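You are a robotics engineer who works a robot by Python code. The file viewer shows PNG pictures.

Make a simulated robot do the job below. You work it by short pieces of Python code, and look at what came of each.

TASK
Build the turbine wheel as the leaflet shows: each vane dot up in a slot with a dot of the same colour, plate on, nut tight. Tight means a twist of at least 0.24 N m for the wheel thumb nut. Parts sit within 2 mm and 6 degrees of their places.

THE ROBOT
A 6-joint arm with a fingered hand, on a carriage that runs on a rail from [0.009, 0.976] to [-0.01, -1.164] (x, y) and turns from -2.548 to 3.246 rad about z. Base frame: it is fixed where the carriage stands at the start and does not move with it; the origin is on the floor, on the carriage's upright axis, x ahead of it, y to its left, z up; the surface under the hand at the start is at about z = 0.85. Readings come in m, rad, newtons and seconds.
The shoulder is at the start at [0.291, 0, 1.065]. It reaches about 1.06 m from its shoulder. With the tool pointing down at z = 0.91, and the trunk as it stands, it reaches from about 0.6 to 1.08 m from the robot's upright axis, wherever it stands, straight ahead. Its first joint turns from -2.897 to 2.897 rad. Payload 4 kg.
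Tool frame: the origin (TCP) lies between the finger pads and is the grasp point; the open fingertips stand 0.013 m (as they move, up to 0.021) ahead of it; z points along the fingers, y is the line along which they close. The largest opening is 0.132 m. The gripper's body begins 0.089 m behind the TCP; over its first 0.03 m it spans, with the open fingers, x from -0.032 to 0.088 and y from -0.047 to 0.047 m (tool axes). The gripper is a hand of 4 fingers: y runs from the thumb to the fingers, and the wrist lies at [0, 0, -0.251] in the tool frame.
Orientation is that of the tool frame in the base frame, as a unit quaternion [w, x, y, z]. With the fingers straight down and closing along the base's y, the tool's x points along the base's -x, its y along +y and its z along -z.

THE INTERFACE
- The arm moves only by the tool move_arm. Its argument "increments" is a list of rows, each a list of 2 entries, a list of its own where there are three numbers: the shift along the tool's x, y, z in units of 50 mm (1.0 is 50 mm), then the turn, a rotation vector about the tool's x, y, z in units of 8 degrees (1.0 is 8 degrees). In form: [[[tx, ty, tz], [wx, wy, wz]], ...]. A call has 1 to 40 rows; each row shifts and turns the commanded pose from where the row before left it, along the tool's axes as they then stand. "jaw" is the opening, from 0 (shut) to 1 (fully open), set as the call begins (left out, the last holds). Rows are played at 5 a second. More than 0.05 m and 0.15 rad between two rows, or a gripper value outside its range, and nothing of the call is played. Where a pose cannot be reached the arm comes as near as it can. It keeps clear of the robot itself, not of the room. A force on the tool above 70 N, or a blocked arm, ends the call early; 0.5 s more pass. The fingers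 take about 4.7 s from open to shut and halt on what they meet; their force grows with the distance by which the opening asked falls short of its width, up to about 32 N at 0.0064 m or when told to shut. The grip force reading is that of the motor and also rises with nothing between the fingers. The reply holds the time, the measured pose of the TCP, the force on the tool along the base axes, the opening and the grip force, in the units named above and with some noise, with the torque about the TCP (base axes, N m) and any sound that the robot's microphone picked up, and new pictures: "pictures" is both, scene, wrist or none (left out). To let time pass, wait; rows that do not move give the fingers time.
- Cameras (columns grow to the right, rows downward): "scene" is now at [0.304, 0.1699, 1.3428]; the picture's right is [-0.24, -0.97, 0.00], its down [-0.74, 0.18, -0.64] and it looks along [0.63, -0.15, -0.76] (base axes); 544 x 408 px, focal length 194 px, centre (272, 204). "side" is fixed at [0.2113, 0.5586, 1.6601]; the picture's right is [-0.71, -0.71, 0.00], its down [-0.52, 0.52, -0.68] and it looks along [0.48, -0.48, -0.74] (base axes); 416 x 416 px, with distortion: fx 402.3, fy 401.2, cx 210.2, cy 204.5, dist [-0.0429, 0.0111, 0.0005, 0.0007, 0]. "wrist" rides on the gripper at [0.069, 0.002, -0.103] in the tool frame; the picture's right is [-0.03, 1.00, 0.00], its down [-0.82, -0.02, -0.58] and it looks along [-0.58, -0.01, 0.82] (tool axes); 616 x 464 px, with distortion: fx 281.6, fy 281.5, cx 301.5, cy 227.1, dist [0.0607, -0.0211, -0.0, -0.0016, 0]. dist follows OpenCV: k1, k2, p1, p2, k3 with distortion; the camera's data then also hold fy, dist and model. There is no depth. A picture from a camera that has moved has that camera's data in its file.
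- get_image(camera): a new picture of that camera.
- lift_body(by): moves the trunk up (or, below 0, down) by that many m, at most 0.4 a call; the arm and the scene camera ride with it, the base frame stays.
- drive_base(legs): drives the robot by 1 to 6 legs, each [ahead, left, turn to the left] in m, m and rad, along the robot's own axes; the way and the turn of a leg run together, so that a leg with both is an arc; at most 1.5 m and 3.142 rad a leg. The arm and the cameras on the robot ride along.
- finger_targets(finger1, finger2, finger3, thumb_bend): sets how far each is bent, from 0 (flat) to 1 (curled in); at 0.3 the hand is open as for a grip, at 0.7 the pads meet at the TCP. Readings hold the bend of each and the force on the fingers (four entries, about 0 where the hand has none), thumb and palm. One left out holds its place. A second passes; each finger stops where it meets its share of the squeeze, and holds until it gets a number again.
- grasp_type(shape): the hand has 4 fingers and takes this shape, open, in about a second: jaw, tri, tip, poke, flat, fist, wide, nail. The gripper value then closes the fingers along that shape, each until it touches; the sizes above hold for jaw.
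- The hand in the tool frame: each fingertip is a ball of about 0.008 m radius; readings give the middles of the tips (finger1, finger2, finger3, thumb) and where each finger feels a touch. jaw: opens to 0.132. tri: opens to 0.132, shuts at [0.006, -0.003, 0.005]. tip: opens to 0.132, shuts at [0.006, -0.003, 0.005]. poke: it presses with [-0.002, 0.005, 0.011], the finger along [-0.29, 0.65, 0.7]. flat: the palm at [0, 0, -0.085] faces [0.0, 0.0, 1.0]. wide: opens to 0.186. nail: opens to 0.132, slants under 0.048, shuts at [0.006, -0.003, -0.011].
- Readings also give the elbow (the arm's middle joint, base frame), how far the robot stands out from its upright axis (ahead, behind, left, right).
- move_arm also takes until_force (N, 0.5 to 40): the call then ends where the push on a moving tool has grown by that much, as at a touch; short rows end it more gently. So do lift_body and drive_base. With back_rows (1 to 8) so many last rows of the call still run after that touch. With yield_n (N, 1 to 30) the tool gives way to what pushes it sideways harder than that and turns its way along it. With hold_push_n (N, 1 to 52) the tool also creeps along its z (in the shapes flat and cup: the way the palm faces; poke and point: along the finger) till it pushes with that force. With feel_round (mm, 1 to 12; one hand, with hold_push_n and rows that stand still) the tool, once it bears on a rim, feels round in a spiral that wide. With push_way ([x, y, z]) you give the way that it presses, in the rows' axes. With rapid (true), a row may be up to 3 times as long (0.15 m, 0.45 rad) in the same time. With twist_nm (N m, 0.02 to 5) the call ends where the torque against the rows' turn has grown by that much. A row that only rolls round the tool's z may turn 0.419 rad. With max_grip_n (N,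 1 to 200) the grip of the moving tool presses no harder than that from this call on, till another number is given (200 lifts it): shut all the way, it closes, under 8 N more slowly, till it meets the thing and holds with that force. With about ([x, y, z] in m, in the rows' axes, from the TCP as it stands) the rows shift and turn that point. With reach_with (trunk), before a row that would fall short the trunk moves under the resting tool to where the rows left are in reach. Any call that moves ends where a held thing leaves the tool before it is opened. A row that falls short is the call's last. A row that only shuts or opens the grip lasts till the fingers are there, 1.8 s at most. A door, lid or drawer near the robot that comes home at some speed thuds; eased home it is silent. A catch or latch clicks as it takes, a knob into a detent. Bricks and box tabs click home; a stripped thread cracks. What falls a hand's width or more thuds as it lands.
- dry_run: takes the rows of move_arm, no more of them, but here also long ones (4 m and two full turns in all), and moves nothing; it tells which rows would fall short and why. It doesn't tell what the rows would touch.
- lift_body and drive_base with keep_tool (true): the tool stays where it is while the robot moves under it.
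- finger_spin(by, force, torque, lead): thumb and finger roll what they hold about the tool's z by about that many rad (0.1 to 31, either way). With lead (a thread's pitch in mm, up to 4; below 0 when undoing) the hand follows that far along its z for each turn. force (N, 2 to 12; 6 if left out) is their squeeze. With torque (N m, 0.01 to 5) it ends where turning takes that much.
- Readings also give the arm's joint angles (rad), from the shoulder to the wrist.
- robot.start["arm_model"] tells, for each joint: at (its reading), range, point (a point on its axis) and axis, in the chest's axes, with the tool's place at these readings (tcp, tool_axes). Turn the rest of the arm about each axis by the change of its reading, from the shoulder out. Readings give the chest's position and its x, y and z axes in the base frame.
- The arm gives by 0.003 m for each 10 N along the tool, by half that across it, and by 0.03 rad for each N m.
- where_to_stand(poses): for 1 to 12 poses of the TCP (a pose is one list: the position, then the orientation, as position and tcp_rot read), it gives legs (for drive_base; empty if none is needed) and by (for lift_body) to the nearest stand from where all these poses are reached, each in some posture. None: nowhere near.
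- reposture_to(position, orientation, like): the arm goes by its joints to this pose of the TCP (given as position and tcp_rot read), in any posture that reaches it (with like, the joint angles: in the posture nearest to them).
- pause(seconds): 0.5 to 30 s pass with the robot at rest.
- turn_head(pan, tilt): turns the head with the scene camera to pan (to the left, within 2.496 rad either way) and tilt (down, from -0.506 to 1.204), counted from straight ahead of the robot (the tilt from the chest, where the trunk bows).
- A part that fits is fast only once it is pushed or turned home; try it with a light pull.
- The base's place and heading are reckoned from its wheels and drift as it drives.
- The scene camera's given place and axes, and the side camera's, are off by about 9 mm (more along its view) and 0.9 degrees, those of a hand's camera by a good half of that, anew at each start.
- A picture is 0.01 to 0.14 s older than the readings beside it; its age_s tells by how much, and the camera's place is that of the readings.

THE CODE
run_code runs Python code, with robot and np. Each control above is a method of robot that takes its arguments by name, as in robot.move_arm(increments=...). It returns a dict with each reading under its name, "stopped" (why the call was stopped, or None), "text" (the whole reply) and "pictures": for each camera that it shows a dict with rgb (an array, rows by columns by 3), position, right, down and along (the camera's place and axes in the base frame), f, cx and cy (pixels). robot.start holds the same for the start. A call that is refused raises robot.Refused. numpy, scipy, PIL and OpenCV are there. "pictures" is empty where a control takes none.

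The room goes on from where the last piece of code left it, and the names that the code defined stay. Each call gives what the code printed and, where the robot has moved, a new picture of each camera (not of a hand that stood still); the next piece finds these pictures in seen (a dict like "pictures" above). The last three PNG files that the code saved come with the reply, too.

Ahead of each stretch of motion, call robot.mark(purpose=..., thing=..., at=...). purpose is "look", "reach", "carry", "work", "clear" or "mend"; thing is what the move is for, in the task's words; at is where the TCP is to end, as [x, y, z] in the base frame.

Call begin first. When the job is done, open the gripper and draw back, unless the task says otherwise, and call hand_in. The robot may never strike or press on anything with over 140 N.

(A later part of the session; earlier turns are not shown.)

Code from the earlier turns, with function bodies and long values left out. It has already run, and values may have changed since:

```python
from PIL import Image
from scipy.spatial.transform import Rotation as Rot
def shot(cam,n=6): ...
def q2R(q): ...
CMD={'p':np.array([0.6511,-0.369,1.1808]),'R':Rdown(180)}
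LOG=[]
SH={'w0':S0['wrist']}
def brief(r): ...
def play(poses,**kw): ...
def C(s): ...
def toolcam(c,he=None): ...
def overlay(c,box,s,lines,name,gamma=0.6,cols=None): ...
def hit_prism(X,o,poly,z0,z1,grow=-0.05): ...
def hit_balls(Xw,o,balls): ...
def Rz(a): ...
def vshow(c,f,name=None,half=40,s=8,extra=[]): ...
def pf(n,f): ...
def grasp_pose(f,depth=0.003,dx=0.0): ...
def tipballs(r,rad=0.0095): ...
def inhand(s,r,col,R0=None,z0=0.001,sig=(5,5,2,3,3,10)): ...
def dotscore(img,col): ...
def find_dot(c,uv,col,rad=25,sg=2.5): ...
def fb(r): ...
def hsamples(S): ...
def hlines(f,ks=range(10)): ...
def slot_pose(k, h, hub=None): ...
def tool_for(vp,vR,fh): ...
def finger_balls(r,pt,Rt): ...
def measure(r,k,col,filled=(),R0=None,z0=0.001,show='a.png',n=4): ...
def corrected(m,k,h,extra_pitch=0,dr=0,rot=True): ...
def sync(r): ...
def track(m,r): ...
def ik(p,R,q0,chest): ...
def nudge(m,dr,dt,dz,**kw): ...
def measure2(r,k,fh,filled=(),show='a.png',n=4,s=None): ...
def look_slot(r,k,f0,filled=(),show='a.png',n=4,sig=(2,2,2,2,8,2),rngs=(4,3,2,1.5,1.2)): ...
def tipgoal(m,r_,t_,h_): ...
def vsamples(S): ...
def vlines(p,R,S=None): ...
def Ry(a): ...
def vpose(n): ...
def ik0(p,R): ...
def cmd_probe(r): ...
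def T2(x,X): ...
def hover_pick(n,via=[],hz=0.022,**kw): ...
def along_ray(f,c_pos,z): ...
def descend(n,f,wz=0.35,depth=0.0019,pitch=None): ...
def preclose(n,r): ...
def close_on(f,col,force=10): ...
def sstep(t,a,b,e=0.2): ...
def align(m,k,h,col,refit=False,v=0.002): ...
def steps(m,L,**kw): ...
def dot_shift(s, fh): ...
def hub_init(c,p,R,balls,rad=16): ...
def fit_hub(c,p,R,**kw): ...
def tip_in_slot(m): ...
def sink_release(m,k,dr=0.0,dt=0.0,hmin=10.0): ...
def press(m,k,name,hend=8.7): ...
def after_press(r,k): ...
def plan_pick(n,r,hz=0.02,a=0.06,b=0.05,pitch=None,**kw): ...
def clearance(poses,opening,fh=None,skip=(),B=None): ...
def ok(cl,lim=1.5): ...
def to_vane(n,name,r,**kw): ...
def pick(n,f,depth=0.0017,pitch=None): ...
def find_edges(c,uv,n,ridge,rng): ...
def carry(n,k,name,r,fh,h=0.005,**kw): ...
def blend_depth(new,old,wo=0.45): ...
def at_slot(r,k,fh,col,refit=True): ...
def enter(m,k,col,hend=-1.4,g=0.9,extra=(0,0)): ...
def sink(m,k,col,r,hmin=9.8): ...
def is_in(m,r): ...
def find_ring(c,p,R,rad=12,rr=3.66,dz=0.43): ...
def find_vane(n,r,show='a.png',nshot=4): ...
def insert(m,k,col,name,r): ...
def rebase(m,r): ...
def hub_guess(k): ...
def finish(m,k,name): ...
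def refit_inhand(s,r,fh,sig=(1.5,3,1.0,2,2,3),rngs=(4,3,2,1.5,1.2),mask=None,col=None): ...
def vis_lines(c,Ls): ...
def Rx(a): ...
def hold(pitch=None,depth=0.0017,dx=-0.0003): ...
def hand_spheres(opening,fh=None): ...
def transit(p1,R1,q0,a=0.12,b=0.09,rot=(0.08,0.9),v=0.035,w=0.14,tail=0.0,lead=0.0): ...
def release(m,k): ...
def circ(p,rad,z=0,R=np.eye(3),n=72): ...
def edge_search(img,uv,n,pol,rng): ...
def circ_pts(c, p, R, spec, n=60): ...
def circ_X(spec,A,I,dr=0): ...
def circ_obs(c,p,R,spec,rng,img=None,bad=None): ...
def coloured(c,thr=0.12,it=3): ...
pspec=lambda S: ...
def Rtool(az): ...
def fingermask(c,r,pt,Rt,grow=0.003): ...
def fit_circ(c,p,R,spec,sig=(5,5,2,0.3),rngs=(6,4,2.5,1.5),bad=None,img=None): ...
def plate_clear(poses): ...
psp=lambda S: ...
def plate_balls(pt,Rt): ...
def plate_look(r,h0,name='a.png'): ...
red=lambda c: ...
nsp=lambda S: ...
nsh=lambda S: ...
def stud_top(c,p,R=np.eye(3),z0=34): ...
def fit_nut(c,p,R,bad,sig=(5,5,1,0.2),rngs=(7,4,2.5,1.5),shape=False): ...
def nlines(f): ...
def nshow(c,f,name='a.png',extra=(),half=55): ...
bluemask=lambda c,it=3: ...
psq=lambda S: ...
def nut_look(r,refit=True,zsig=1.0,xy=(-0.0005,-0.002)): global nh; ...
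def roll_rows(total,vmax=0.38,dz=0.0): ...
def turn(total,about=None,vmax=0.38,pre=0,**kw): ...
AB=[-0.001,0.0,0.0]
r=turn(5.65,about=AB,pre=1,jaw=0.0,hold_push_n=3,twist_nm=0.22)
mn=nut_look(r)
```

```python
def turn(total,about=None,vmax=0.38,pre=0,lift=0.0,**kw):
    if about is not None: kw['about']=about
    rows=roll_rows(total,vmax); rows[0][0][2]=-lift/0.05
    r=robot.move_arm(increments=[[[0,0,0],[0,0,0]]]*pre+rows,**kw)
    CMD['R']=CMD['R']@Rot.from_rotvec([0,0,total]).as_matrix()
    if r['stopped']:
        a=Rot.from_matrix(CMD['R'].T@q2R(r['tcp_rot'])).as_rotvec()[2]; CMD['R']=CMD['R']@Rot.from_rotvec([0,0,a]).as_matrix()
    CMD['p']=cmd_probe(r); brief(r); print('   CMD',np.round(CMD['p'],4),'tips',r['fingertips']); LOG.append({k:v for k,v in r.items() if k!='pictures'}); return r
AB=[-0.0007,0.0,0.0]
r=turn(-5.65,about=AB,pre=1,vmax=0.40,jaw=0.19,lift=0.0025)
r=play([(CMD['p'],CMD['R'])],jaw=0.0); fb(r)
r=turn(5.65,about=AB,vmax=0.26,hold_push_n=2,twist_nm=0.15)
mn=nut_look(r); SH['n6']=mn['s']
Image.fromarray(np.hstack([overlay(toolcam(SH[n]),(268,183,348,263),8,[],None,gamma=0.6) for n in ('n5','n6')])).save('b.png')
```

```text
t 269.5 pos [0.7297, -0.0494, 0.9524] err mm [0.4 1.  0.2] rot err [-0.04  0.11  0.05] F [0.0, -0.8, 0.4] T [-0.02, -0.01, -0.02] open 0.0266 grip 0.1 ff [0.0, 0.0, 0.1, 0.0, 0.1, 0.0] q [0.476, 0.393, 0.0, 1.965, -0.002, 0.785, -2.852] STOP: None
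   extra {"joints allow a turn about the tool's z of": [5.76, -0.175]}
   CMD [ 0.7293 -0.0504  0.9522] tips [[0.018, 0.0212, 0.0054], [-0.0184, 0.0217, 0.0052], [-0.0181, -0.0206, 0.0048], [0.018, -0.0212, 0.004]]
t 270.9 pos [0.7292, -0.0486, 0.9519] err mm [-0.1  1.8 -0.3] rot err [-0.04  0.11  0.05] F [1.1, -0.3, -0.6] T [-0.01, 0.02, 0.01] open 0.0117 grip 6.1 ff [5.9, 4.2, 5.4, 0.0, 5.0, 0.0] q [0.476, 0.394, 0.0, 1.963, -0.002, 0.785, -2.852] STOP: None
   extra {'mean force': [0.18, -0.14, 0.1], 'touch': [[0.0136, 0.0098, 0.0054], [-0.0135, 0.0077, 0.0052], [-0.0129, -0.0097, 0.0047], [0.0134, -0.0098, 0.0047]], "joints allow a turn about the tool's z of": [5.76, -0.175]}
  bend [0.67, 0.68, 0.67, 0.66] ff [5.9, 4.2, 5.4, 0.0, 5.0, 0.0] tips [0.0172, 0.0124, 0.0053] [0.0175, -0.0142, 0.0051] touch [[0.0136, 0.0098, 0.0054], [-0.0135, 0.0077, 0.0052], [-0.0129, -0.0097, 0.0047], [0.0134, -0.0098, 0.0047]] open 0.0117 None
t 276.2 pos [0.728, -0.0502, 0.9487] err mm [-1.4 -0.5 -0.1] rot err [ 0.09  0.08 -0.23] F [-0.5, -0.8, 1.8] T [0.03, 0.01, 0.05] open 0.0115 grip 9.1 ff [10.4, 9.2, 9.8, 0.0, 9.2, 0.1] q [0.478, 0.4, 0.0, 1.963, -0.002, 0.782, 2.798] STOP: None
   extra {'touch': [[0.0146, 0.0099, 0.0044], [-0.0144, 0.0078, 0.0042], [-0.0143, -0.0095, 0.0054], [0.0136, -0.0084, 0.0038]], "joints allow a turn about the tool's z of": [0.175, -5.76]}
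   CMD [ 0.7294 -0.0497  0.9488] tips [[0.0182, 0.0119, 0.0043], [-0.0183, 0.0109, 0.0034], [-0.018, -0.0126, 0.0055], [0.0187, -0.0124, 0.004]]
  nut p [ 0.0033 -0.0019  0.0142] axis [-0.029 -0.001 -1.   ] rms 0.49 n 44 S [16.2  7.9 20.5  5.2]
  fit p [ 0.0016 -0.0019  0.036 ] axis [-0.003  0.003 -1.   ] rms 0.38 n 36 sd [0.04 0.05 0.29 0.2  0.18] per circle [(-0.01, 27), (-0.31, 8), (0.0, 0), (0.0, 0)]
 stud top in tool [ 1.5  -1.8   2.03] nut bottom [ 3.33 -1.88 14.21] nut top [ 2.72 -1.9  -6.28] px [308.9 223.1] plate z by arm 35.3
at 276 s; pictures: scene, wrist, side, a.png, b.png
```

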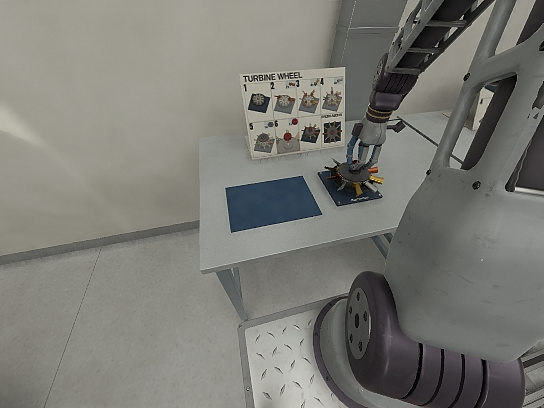

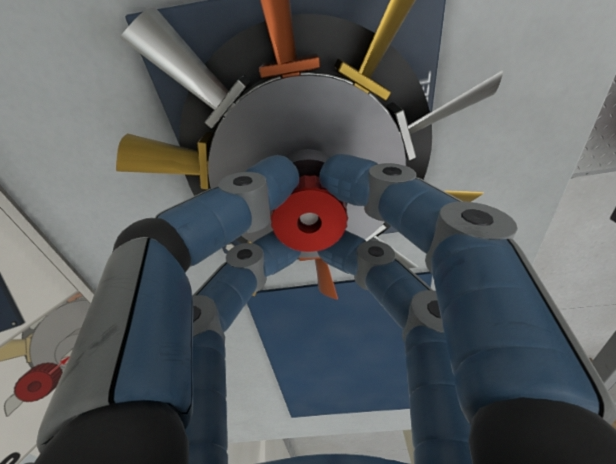

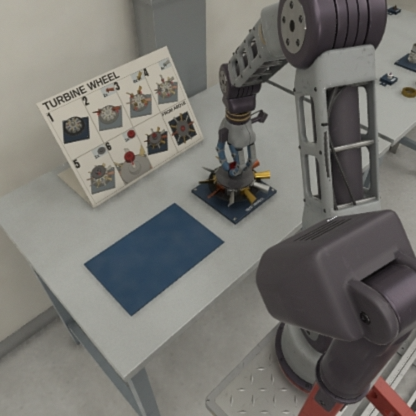

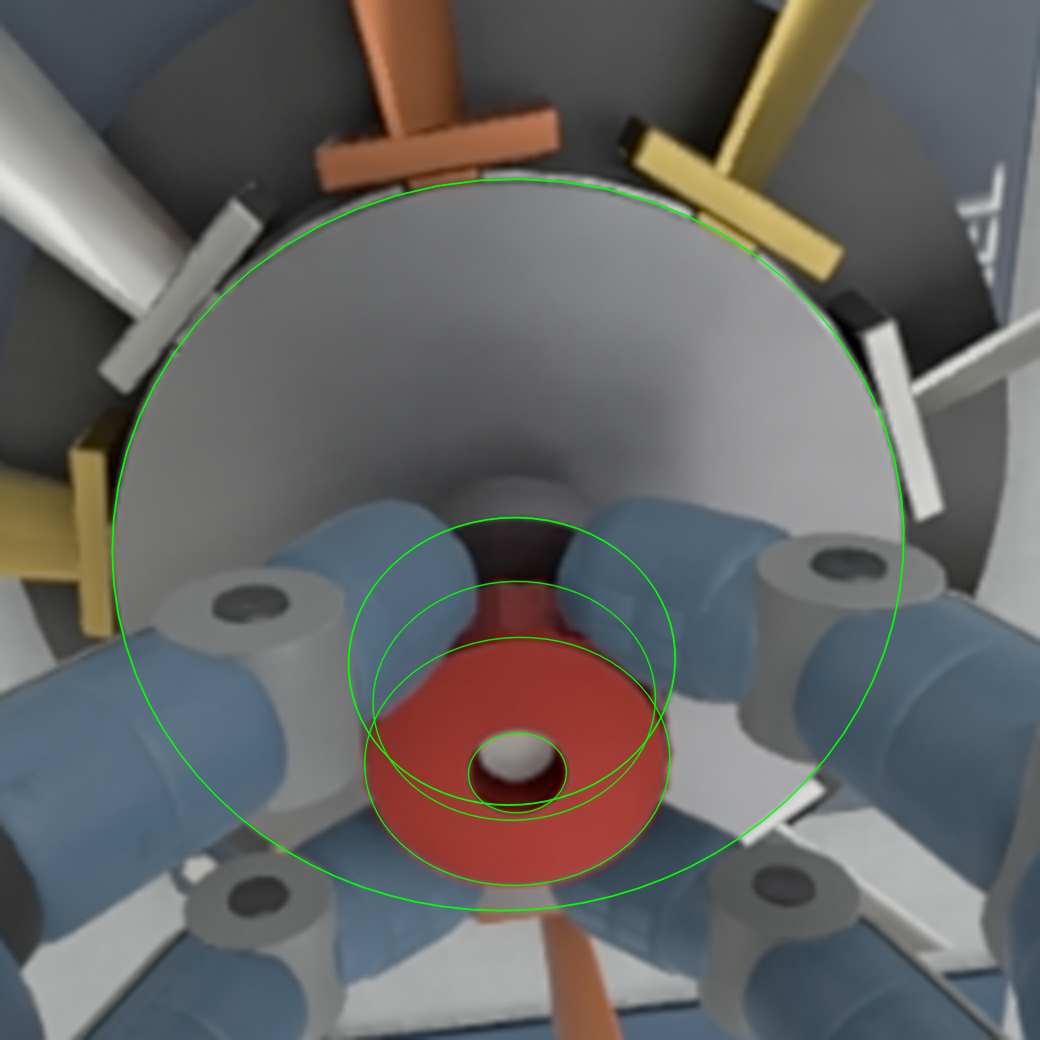

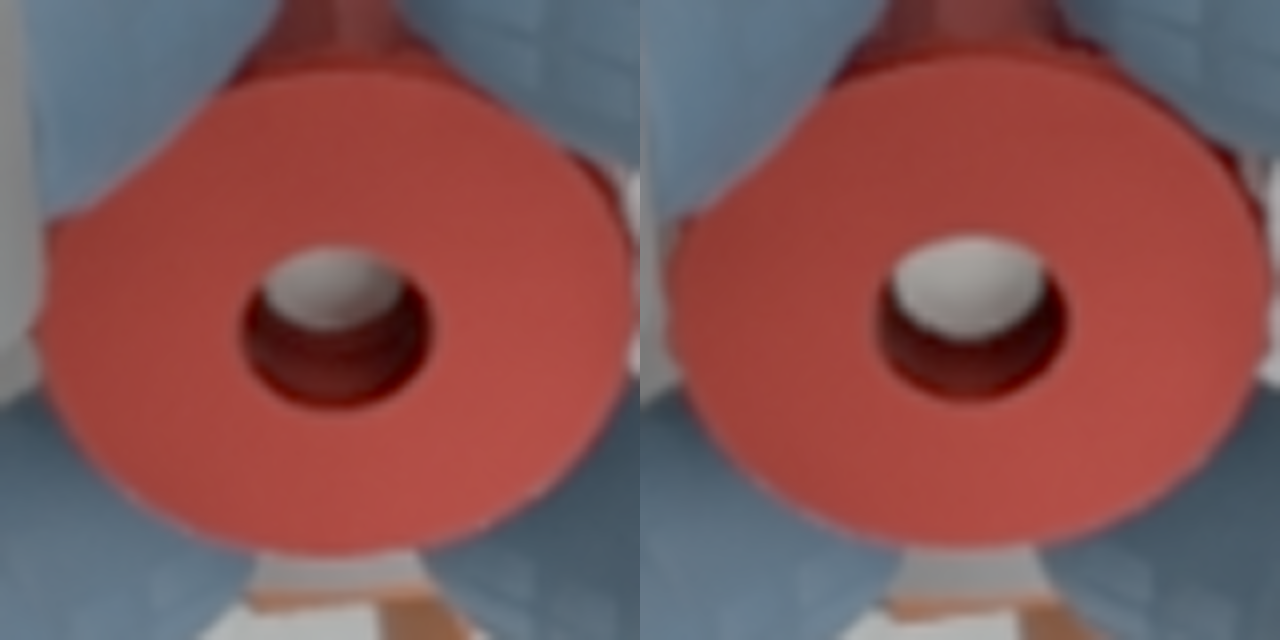

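```python
AB=[-0.0004,0.0,0.0]
r=turn(-5.3,about=AB,pre=1,vmax=0.40,jaw=0.19,lift=0.0018)
r=play([(CMD['p'],CMD['R'])],jaw=0.0); fb(r)
r=turn(5.3,about=AB,vmax=0.16,twist_nm=0.16)
print(r['text'])
mn=nut_look(r); SH['n7']=mn['s']
Image.fromarray(np.hstack([overlay(toolcam(SH[n]),(268,183,348,263),8,[],None,gamma=0.6) for n in ('n6','n7')])).save('b.png')
```

```text
t 280.9 pos [0.7313, -0.0496, 0.9497] err mm [ 1.6 -0.2 -0.9] rot err [-0.05  0.22  0.54] F [0.2, 0.1, -0.3] T [-0.01, -0.02, 0.02] open 0.0264 grip 0.2 ff [0.1, 0.0, 0.0, 0.1, 0.0, 0.0] q [0.476, 0.4, 0.0, 1.962, -0.005, 0.785, -2.508] STOP: None
   extra {"joints allow a turn about the tool's z of": [5.411, -0.524]}
   CMD [ 0.7297 -0.0494  0.9506] tips [[0.0187, 0.0207, 0.005], [-0.0179, 0.0209, 0.006], [-0.0178, -0.02, 0.0057], [0.0179, -0.021, 0.0047]]
t 282.6 pos [0.7314, -0.0497, 0.9495] err mm [ 1.7 -0.3 -1.1] rot err [-0.08  0.33  0.29] F [0.4, 0.1, -0.3] T [-0.02, 0.01, -0.04] open 0.0094 grip 6.1 ff [6.4, 5.7, 7.7, 0.1, 4.3, 0.1] q [0.476, 0.4, 0.0, 1.962, -0.005, 0.785, -2.505] STOP: None
   extra {'mean force': [0.91, -0.52, 0.02], 'touch': [[0.0135, 0.0104, 0.0044], [-0.0136, 0.008, 0.0054], [-0.0138, -0.0075, 0.0058], [0.0137, -0.0104, 0.0049]], "joints allow a turn about the tool's z of": [5.411, -0.524]}
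  bend [0.67, 0.69, 0.68, 0.66] ff [6.4, 5.7, 7.7, 0.1, 4.3, 0.1] tips [0.0185, 0.0129, 0.0051] [0.0187, -0.0125, 0.0054] touch [[0.0135, 0.0104, 0.0044], [-0.0136, 0.008, 0.0054], [-0.0138, -0.0075, 0.0058], [0.0137, -0.0104, 0.0049]] open 0.0094 None
t 290.4 pos [0.7292, -0.0501, 0.9491] err mm [-0.6 -0.4 -1.6] rot err [0.17 0.15 0.02] F [-1.1, -0.4, -0.1] T [0.01, -0.01, 0.04] open 0.0096 grip 6.2 ff [8.0, 6.3, 9.3, 0.0, 6.9, 0.0] q [0.478, 0.398, 0.0, 1.965, 0.002, 0.782, 2.794] STOP: None
   extra {'touch': [[0.0142, 0.0097, 0.0047], [-0.0143, 0.0085, 0.0048], [-0.0143, -0.0088, 0.0058], [0.0135, -0.0097, 0.0053]], "joints allow a turn about the tool's z of": [0.175, -5.76]}
   CMD [ 0.7298 -0.0497  0.9507] tips [[0.0185, 0.0129, 0.0051], [-0.0187, 0.0106, 0.0044], [-0.0177, -0.0107, 0.0059], [0.0187, -0.0125, 0.0054]]
clock: 290.4
position: [0.7292, -0.0501, 0.9491]
tcp_rot: [0.0, -0.658, 0.753, 0.002]
contact_force: [-1.1, -0.4, -0.1]
ft_torque: [0.01, -0.01, 0.04]
opening: 0.0096
grip_force: 6.2
shape: tip
bend: [0.67, 0.69, 0.68, 0.66]
finger forces: [8.0, 6.3, 9.3, 0.0, 6.9, 0.0]
fingertips: [[0.0185, 0.0129, 0.0051], [-0.0187, 0.0106, 0.0044], [-0.0177, -0.0107, 0.0059], [0.0187, -0.0125, 0.0054]]
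touch: [[0.0142, 0.0097, 0.0047], [-0.0143, 0.0085, 0.0048], [-0.0143, -0.0088, 0.0058], [0.0135, -0.0097, 0.0053]]
joint angles: [0.478, 0.398, 0.0, 1.965, 0.002, 0.782, 2.794]
elbow: [0.4719, 0.0847, 1.4379]
joints allow a turn about the tool's z of: [0.175, -5.76]
trunk travel left (down, up): [-0.381, 0.248]
robot x, y, heading: [0.0032, 0.1803, -0.001]
stands out: [0.792, 0.3, 1.027, 1.574]
chest position: [0.2915, 0.1789, 1.0655]
chest axes: [[1.0, -0.0036, -0.0001], [0.0036, 1.0, 0.0001], [0.0001, -0.0001, 1.0]]
head pan, tilt: [-0.237, 0.869]
  nut p [ 0.0041 -0.0019  0.0149] axis [-0.027  0.001 -1.   ] rms 0.54 n 43 S [16.2  7.9 20.5  5.2]
  fit p [ 0.002  -0.0018  0.0358] axis [-0.005  0.003 -1.   ] rms 0.36 n 35 sd [0.04 0.05 0.29 0.2  0.18] per circle [(0.0, 26), (-0.34, 8), (0.0, 0), (0.0, 0)]
 stud top in tool [ 1.86 -1.71  1.85] nut bottom [ 4.08 -1.89 14.88] nut top [ 3.54 -1.86 -5.61] px [308.9 220.6] plate z by arm 35.4
at 290 s; pictures: scene, wrist, side, a.png, b.png
```

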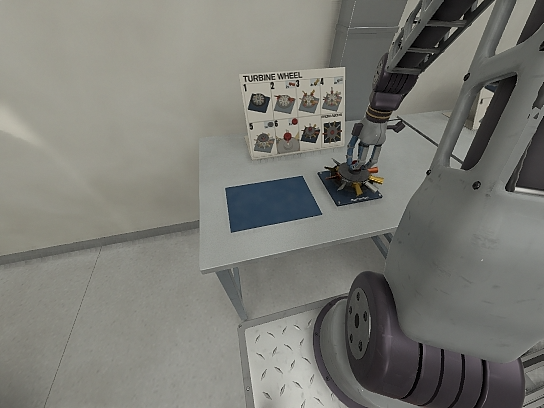

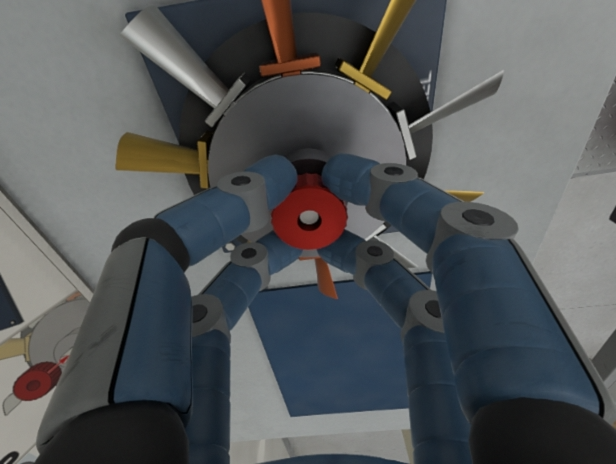

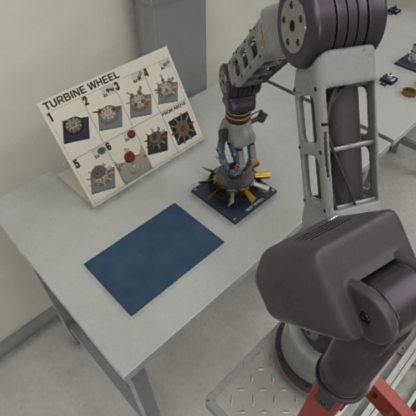

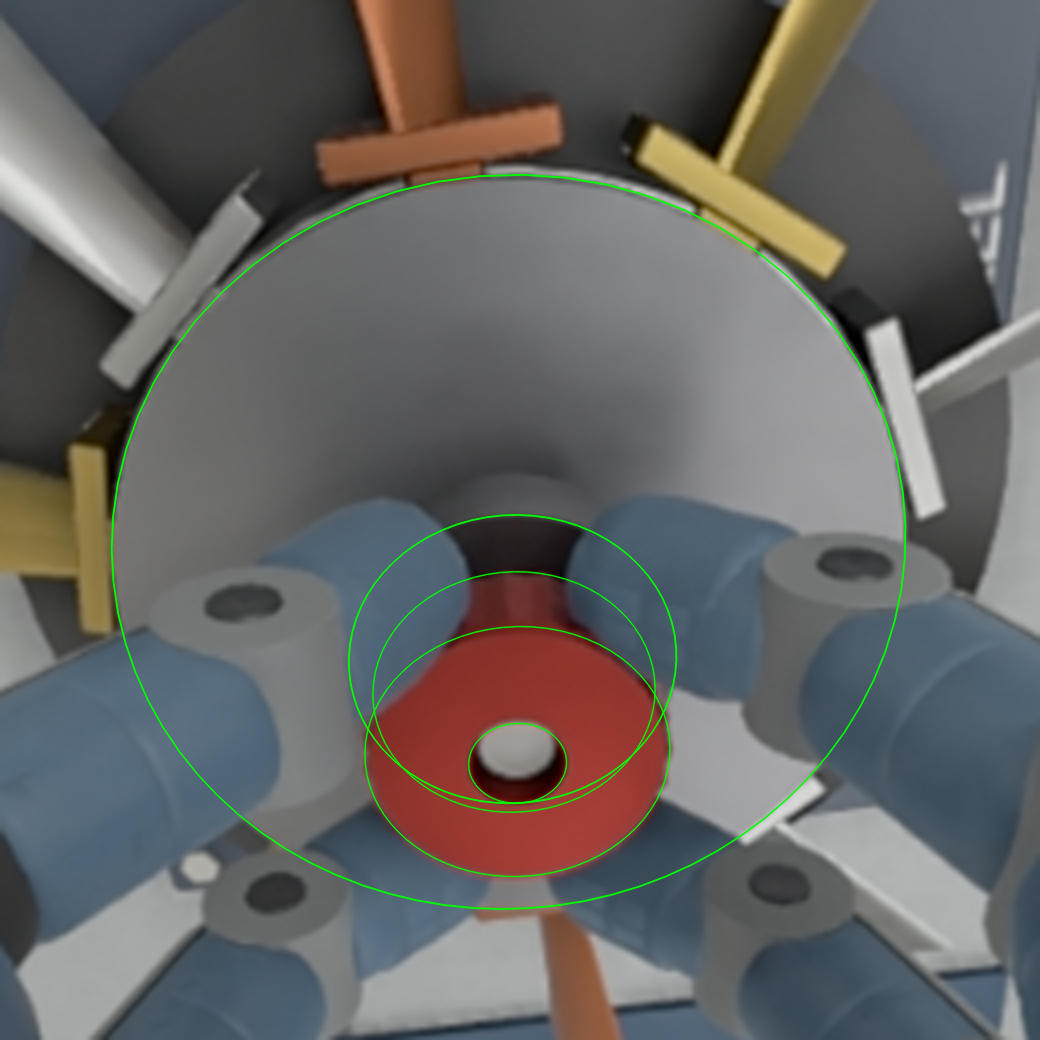

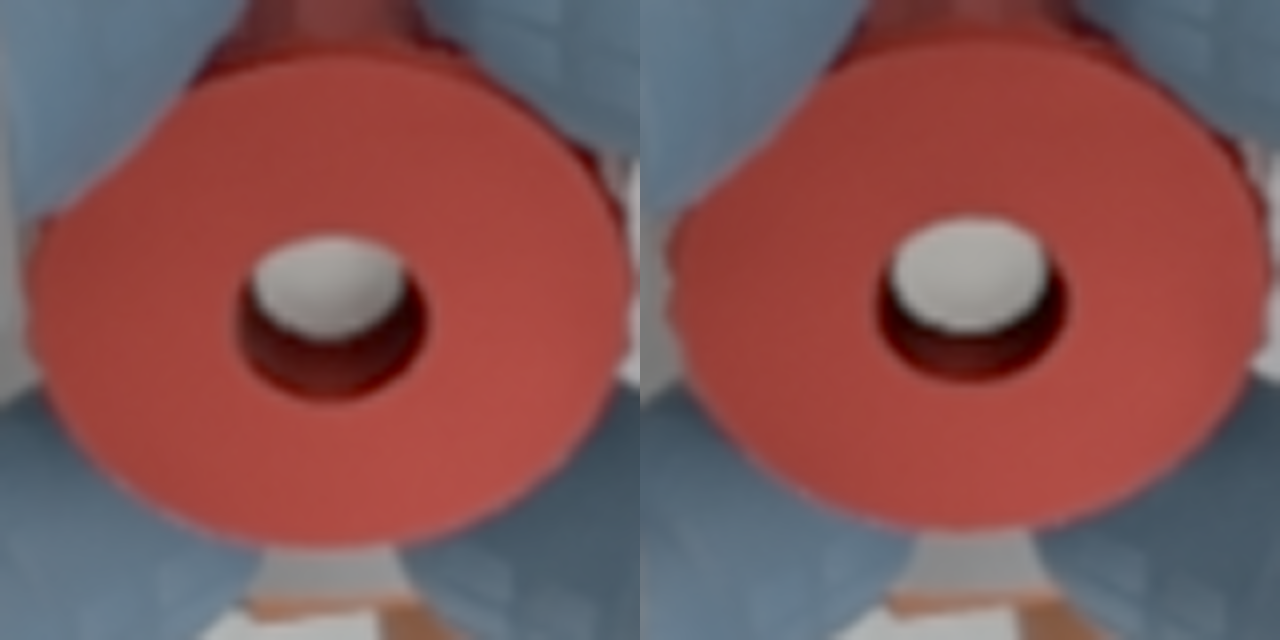

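```python
r=turn(-5.65,about=AB,pre=1,vmax=0.40,jaw=0.19,lift=-0.0005)
r=play([(CMD['p'],CMD['R'])],jaw=0.0,max_grip_n=11); fb(r)
r=turn(5.65,about=AB,vmax=0.2,twist_nm=0.16)
print(r['text'])
mn=nut_look(r); SH['n8']=mn['s']
Image.fromarray(np.hstack([overlay(toolcam(SH[n]),(268,183,348,263),8,[],None,gamma=0.6) for n in ('n7','n8')])).save('b.png')
```

```text
t 294.9 pos [0.7298, -0.0492, 0.9503] err mm [0.3 0.5 0. ] rot err [-0.04  0.11  0.16] F [-0.6, 0.3, -0.1] T [-0.04, -0.01, 0.02] open 0.026 grip 0.1 ff [0.0, 0.1, 0.0, 0.0, 0.1, 0.0] q [0.476, 0.398, 0.0, 1.963, -0.002, 0.784, -2.855] STOP: None
   extra {"joints allow a turn about the tool's z of": [5.76, -0.175]}
   CMD [ 0.7295 -0.0497  0.9503] tips [[0.0184, 0.0216, 0.0048], [-0.0179, 0.0216, 0.006], [-0.0185, -0.0215, 0.0046], [0.0177, -0.0204, 0.0046]]
t 296.6 pos [0.7297, -0.0489, 0.95] err mm [ 0.2  0.8 -0.3] rot err [0.06 0.15 0.01] F [-0.4, 1.4, 0.0] T [0.0, 0.02, -0.01] open 0.0127 grip 7.8 ff [7.3, 4.5, 6.0, 0.1, 4.9, 0.0] q [0.476, 0.398, 0.0, 1.963, -0.002, 0.782, -2.852] STOP: None
   extra {'mean force': [-0.02, 0.2, -0.01], 'touch': [[0.015, 0.0085, 0.0045], [-0.0142, 0.007, 0.0045], [-0.0123, -0.0099, 0.0048], [0.0145, -0.0095, 0.005]], "joints allow a turn about the tool's z of": [5.76, -0.175]}
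  bend [0.67, 0.69, 0.68, 0.66] ff [7.3, 4.5, 6.0, 0.1, 4.9, 0.0] tips [0.0179, 0.0136, 0.0054] [0.0185, -0.0136, 0.0051] touch [[0.015, 0.0085, 0.0045], [-0.0142, 0.007, 0.0045], [-0.0123, -0.0099, 0.0048], [0.0145, -0.0095, 0.005]] open 0.0127 None
t 301.6 pos [0.7276, -0.0517, 0.9491] err mm [-0.6 -0.9  0.2] rot err [0.09 0.46 0.  ] F [-2.6, -1.9, 0.3] T [-0.01, -0.07, 0.02] open 0.0137 grip 11.7 ff [16.1, 11.8, 11.8, 0.1, 10.3, 0.1] q [0.48, 0.401, 0.0, 1.962, -0.003, 0.785, 0.983] STOP: stopped in row 22: the torque grew by the amount asked; the commanded pose is now the measured one
   extra {'touch': [[0.0155, 0.0089, 0.003], [-0.0138, 0.0082, 0.0044], [-0.0132, -0.0081, 0.0038], [0.0144, -0.0096, 0.0042]], "joints allow a turn about the tool's z of": [1.92, -4.014], 'stopped in row 22': 'the torque grew by the amount asked; the commanded pose is now the measured one'}
   CMD [ 0.7282 -0.0508  0.9489] tips [[0.0191, 0.0125, 0.0035], [-0.018, 0.0098, 0.0039], [-0.0173, -0.0098, 0.0041], [0.0191, -0.0131, 0.004]]
clock: 301.6
position: [0.7276, -0.0517, 0.9491]
tcp_rot: [-0.001, 0.999, 0.054, -0.004]
contact_force: [-2.6, -1.9, 0.3]
ft_torque: [-0.01, -0.07, 0.02]
opening: 0.0137
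grip_force: 11.7
shape: tip
bend: [0.68, 0.7, 0.69, 0.65]
finger forces: [16.1, 11.8, 11.8, 0.1, 10.3, 0.1]
fingertips: [[0.0191, 0.0125, 0.0035], [-0.018, 0.0098, 0.0039], [-0.0173, -0.0098, 0.0041], [0.0191, -0.0131, 0.004]]
touch: [[0.0155, 0.0089, 0.003], [-0.0138, 0.0082, 0.0044], [-0.0132, -0.0081, 0.0038], [0.0144, -0.0096, 0.0042]]
joint angles: [0.48, 0.401, 0.0, 1.962, -0.003, 0.785, 0.983]
elbow: [0.4739, 0.0857, 1.4405]
joints allow a turn about the tool's z of: [1.92, -4.014]
trunk travel left (down, up): [-0.381, 0.248]
robot x, y, heading: [0.0032, 0.1804, -0.001]
stands out: [0.824, 0.3, 1.027, 1.574]
chest position: [0.2913, 0.179, 1.0656]
chest axes: [[1.0, -0.0035, 0.0], [0.0035, 1.0, 0.0], [0.0, 0.0, 1.0]]
head pan, tilt: [-0.237, 0.869]
stopped in row 22: the torque grew by the amount asked; the commanded pose is now the measured one
  nut p [ 0.0044 -0.0019  0.0153] axis [-0.011  0.006 -1.   ] rms 0.53 n 45 S [16.2  7.9 20.5  5.2]
  fit p [ 0.0024 -0.0012  0.0349] axis [-0.008 -0.001 -1.   ] rms 0.33 n 35 sd [0.04 0.06 0.3  0.18 0.2 ] per circle [(0.07, 26), (-0.18, 8), (0.0, 0), (0.0, 0)]
 stud top in tool [ 2.1  -1.25  0.87] nut bottom [ 4.35 -1.93 15.29] nut top [ 4.13 -1.8  -5.21] px [309.  218.9] plate z by arm 34.3
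at 302 s; pictures: scene, wrist, side, a.png, b.png
```

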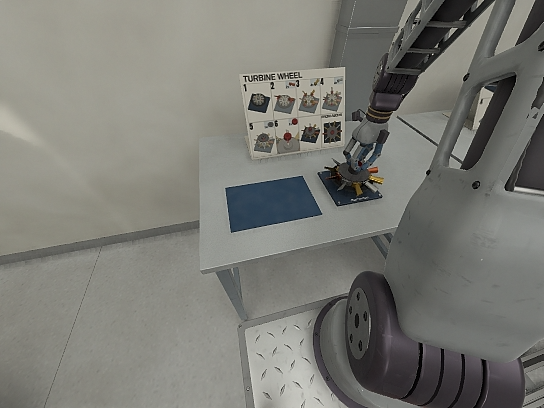

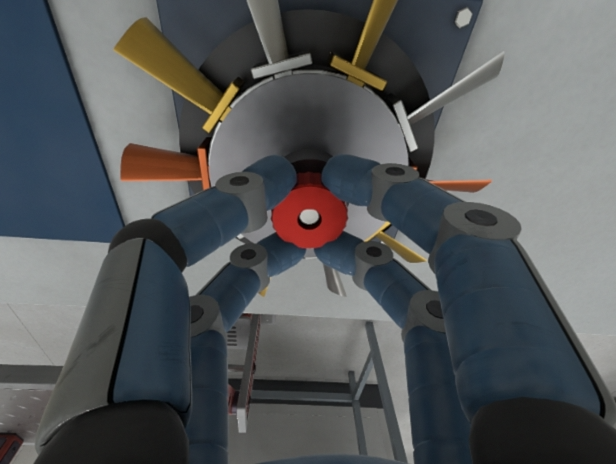

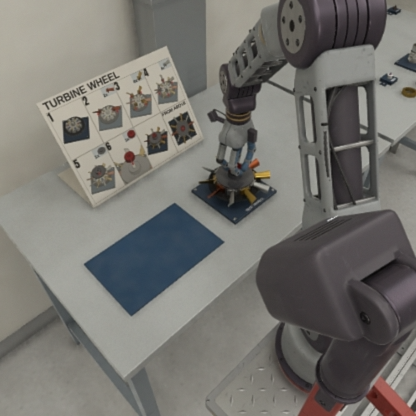

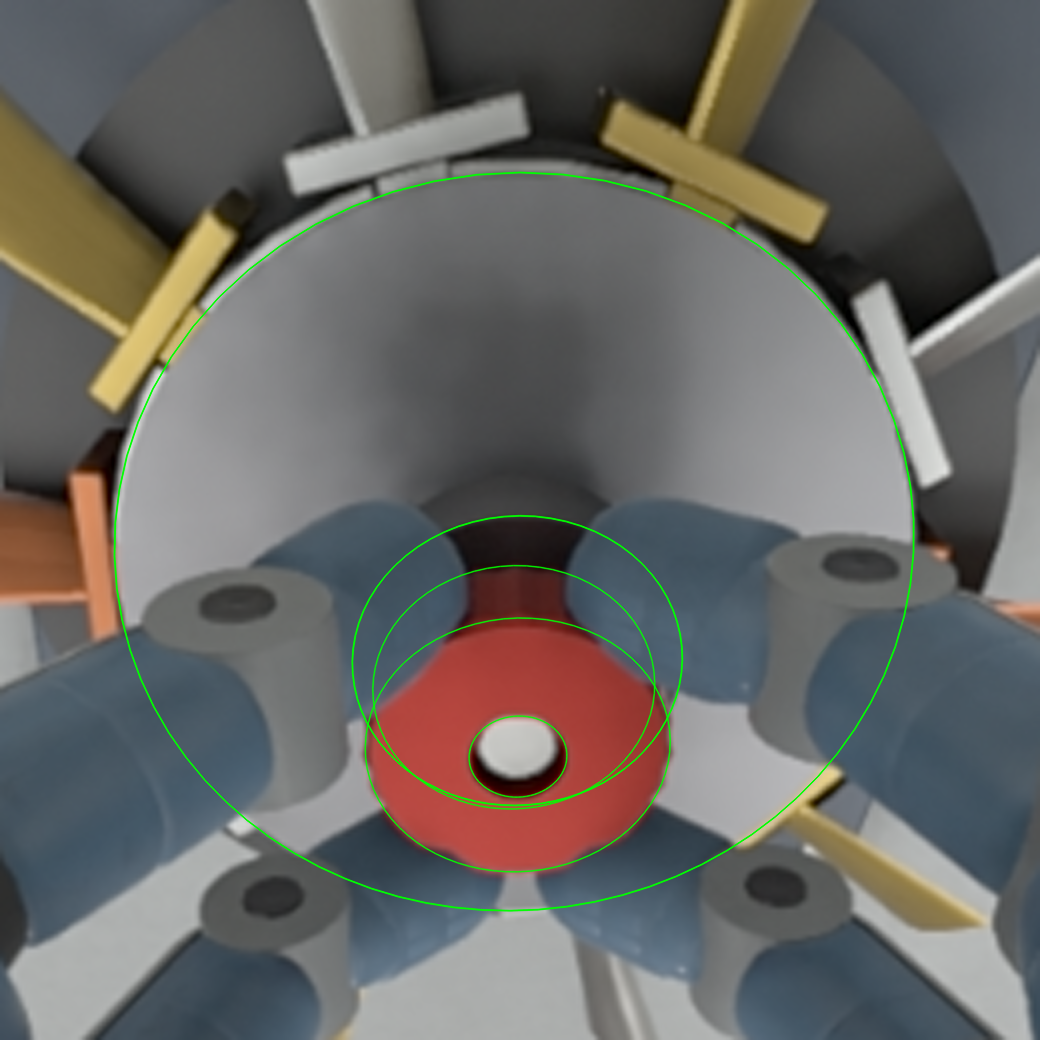

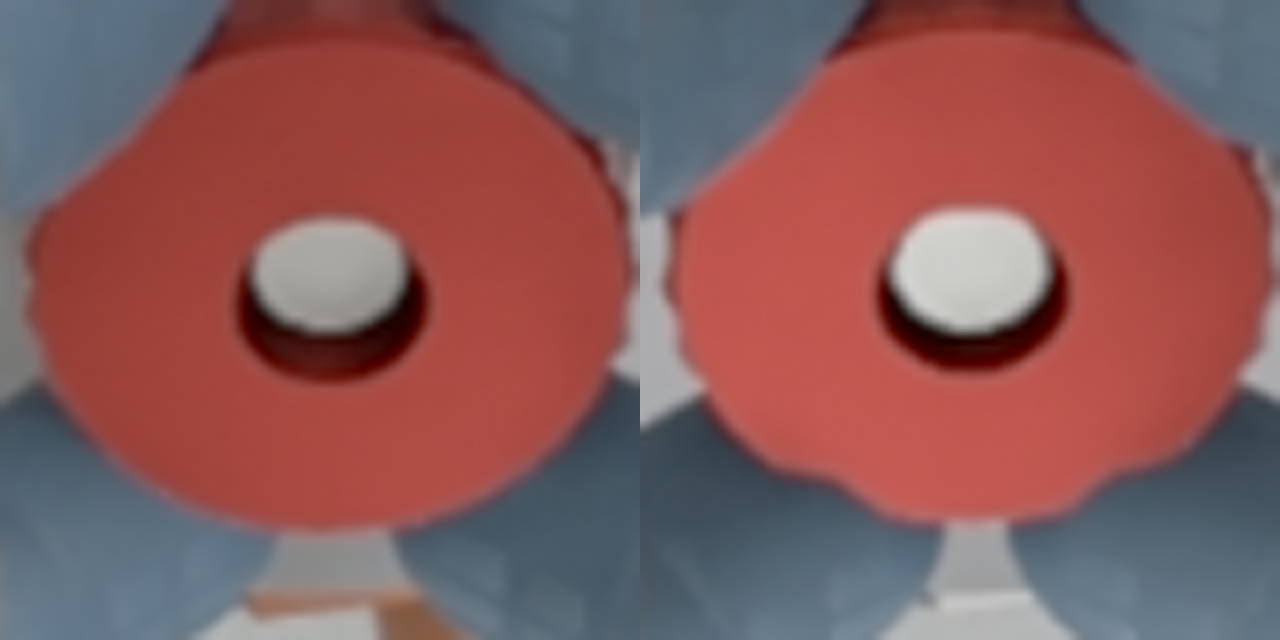

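```python
def snug(total,step=0.03,lim=0.40):
    n=max(1,int(round(total/step))); r=robot.move_arm(increments=[[[0,0,0],[0,0,float(np.degrees(total/n)/8)]]]*n,twist_nm=lim)
    print(r['clock'],'T',r['ft_torque'],'F',r['contact_force'],'j7',r['joint angles'][6],'ff',r['finger forces'],r['grip_force'],r['stopped'],{k:v for k,v in r.items() if k not in robot.start}); return r
r=snug(0.18)
SH['n9']=shot('wrist',5); Image.fromarray(np.hstack([overlay(toolcam(SH[n]),(258,153,358,263),6,[],None,gamma=0.5) for n in ('n8','n9')])).save('b.png')
```

```text
303.8 T [0.02, 0.0, 0.34] F [-0.8, 0.4, -0.1] j7 1.15 ff [22.7, 8.1, 20.1, 0.0, 10.0, 0.1] 11.4 None {'touch': [[0.0158, 0.0092, 0.0036], [-0.0131, 0.0073, 0.0039], [-0.0137, -0.0072, 0.0037], [0.0148, -0.0103, 0.0042]], "joints allow a turn about the tool's z of": [1.745, -4.189]}
at 304 s; pictures: scene, wrist, side, b.png
```

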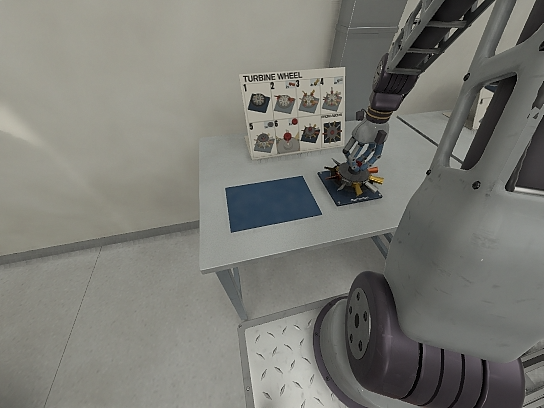

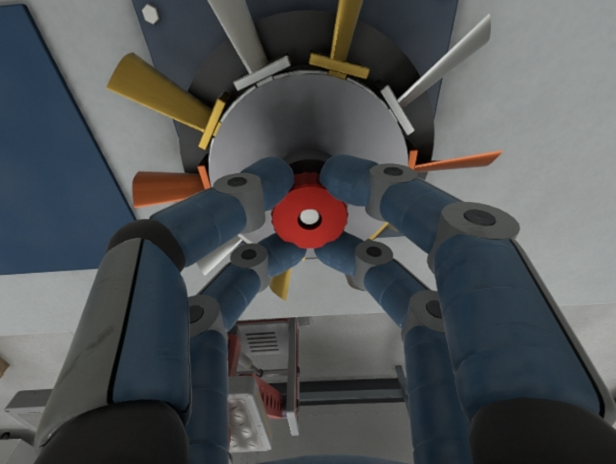

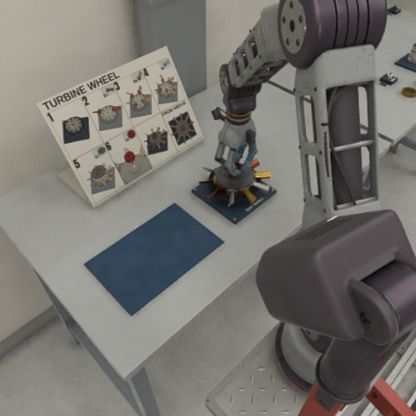

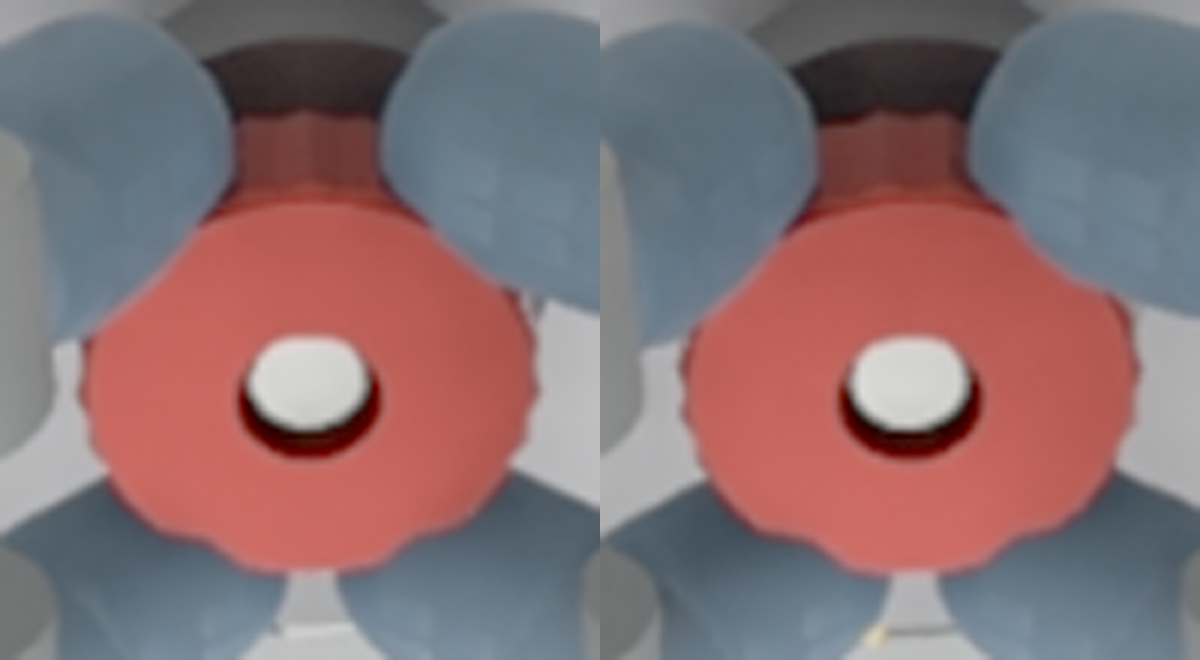

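```python
r=snug(0.04,0.02,0.14)
SH['n10']=shot('wrist',5); Image.fromarray(np.hstack([overlay(toolcam(SH[n]),(258,153,358,263),6,[],None,gamma=0.5) for n in ('n9','n10')])).save('b.png')
free=np.array([l['ft_torque'][2] for l in LOG if l['grip_force']<0.5 and abs(l['contact_force'][2])<1.5]); print('free-air torque mean, sd',free.mean(),free.std(),len(free))
```

```text
305.1 T [-0.02, -0.04, 0.29] F [0.1, -0.2, 0.3] j7 1.194 ff [22.7, 8.6, 17.6, 0.1, 8.9, 0.0] 10.5 None {'touch': [[0.0151, 0.0093, 0.0037], [-0.0126, 0.0086, 0.0041], [-0.0148, -0.0066, 0.004], [0.0152, -0.0095, 0.0032]], "joints allow a turn about the tool's z of": [1.745, -4.189]}
free-air torque mean, sd -0.002 0.022181073012818832 50
at 305 s; pictures: scene, wrist, side, b.png
```

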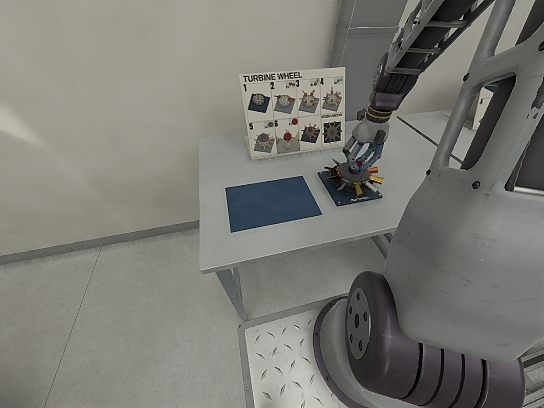

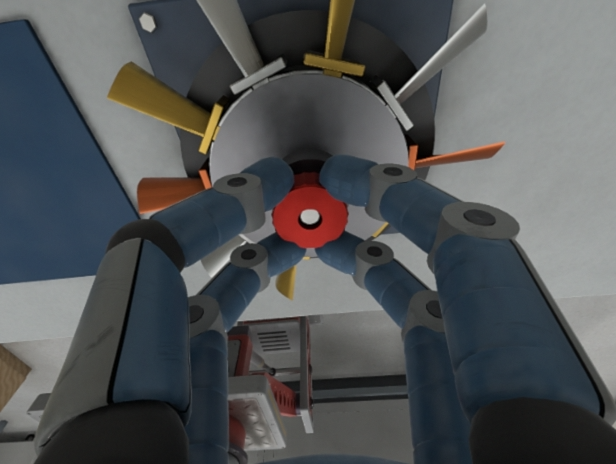

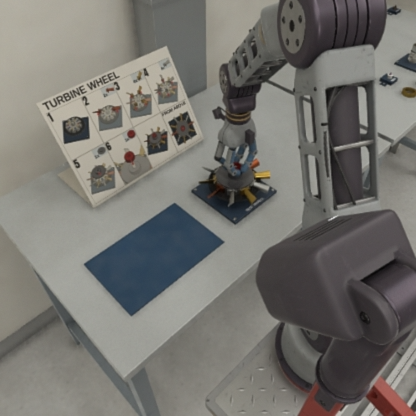

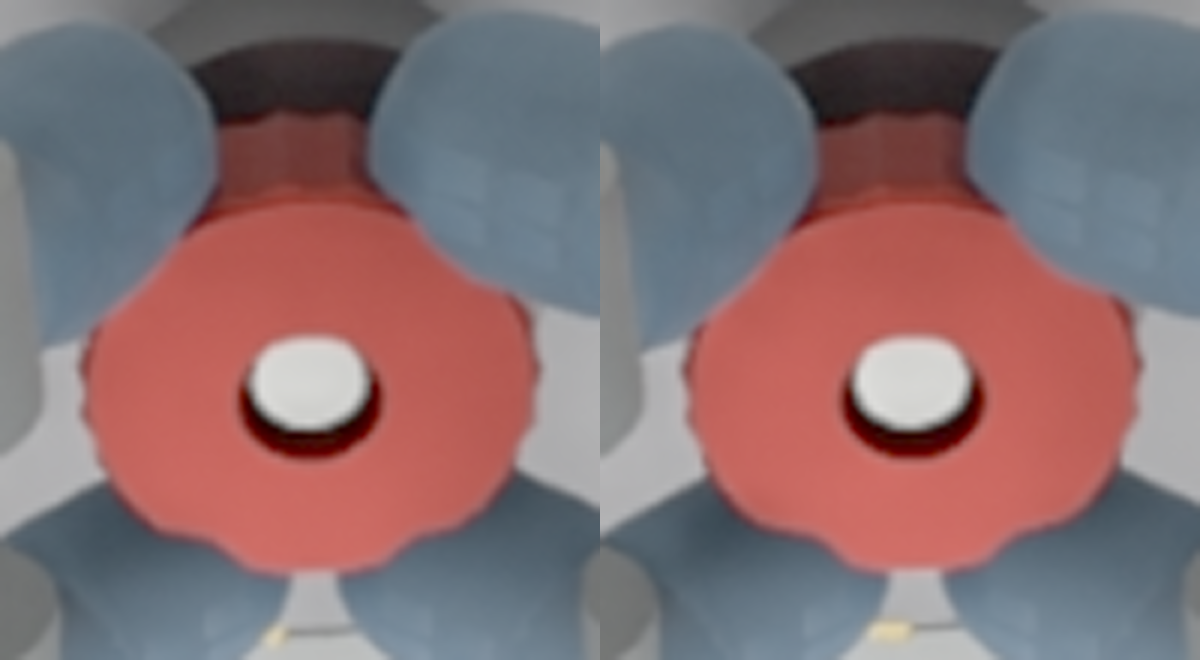

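```python
r=snug(0.22,0.037,0.16)
SH['n11']=shot('wrist',5); Image.fromarray(np.hstack([overlay(toolcam(SH[n]),(258,153,358,263),6,[],None,gamma=0.5) for n in ('n10','n11')])).save('b.png'); print(r['text'])
```

```text
307.0 T [-0.01, 0.02, 0.36] F [0.3, -0.1, 0.1] j7 1.408 ff [29.6, 8.1, 29.5, 0.0, 7.1, 0.1] 11.3 None {'touch': [[0.0149, 0.0072, 0.0037], [-0.0143, 0.0073, 0.004], [-0.0153, -0.0079, 0.0041], [0.0141, -0.0093, 0.0036]], "joints allow a turn about the tool's z of": [1.571, -4.363]}
clock: 307.0
position: [0.7278, -0.0519, 0.9492]
tcp_rot: [-0.001, 0.987, -0.159, -0.006]
contact_force: [0.3, -0.1, 0.1]
ft_torque: [-0.01, 0.02, 0.36]
opening: 0.0136
grip_force: 11.3
shape: tip
bend: [0.7, 0.7, 0.7, 0.65]
finger forces: [29.6, 8.1, 29.5, 0.0, 7.1, 0.1]
fingertips: [[0.0177, 0.0095, 0.0036], [-0.018, 0.0098, 0.0039], [-0.0173, -0.0098, 0.0041], [0.0193, -0.0128, 0.0041]]
touch: [[0.0149, 0.0072, 0.0037], [-0.0143, 0.0073, 0.004], [-0.0153, -0.0079, 0.0041], [0.0141, -0.0093, 0.0036]]
joint angles: [0.48, 0.403, 0.0, 1.958, -0.003, 0.791, 1.408]
elbow: [0.4708, 0.0855, 1.4421]
joints allow a turn about the tool's z of: [1.571, -4.363]
trunk travel left (down, up): [-0.381, 0.248]
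robot x, y, heading: [0.0032, 0.1803, -0.001]
stands out: [0.822, 0.3, 1.027, 1.574]
chest position: [0.2914, 0.1789, 1.0655]
chest axes: [[1.0, -0.0036, -0.0001], [0.0036, 1.0, 0.0001], [0.0001, -0.0001, 1.0]]
head pan, tilt: [-0.237, 0.869]
at 307 s; pictures: scene, wrist, side, b.png
```

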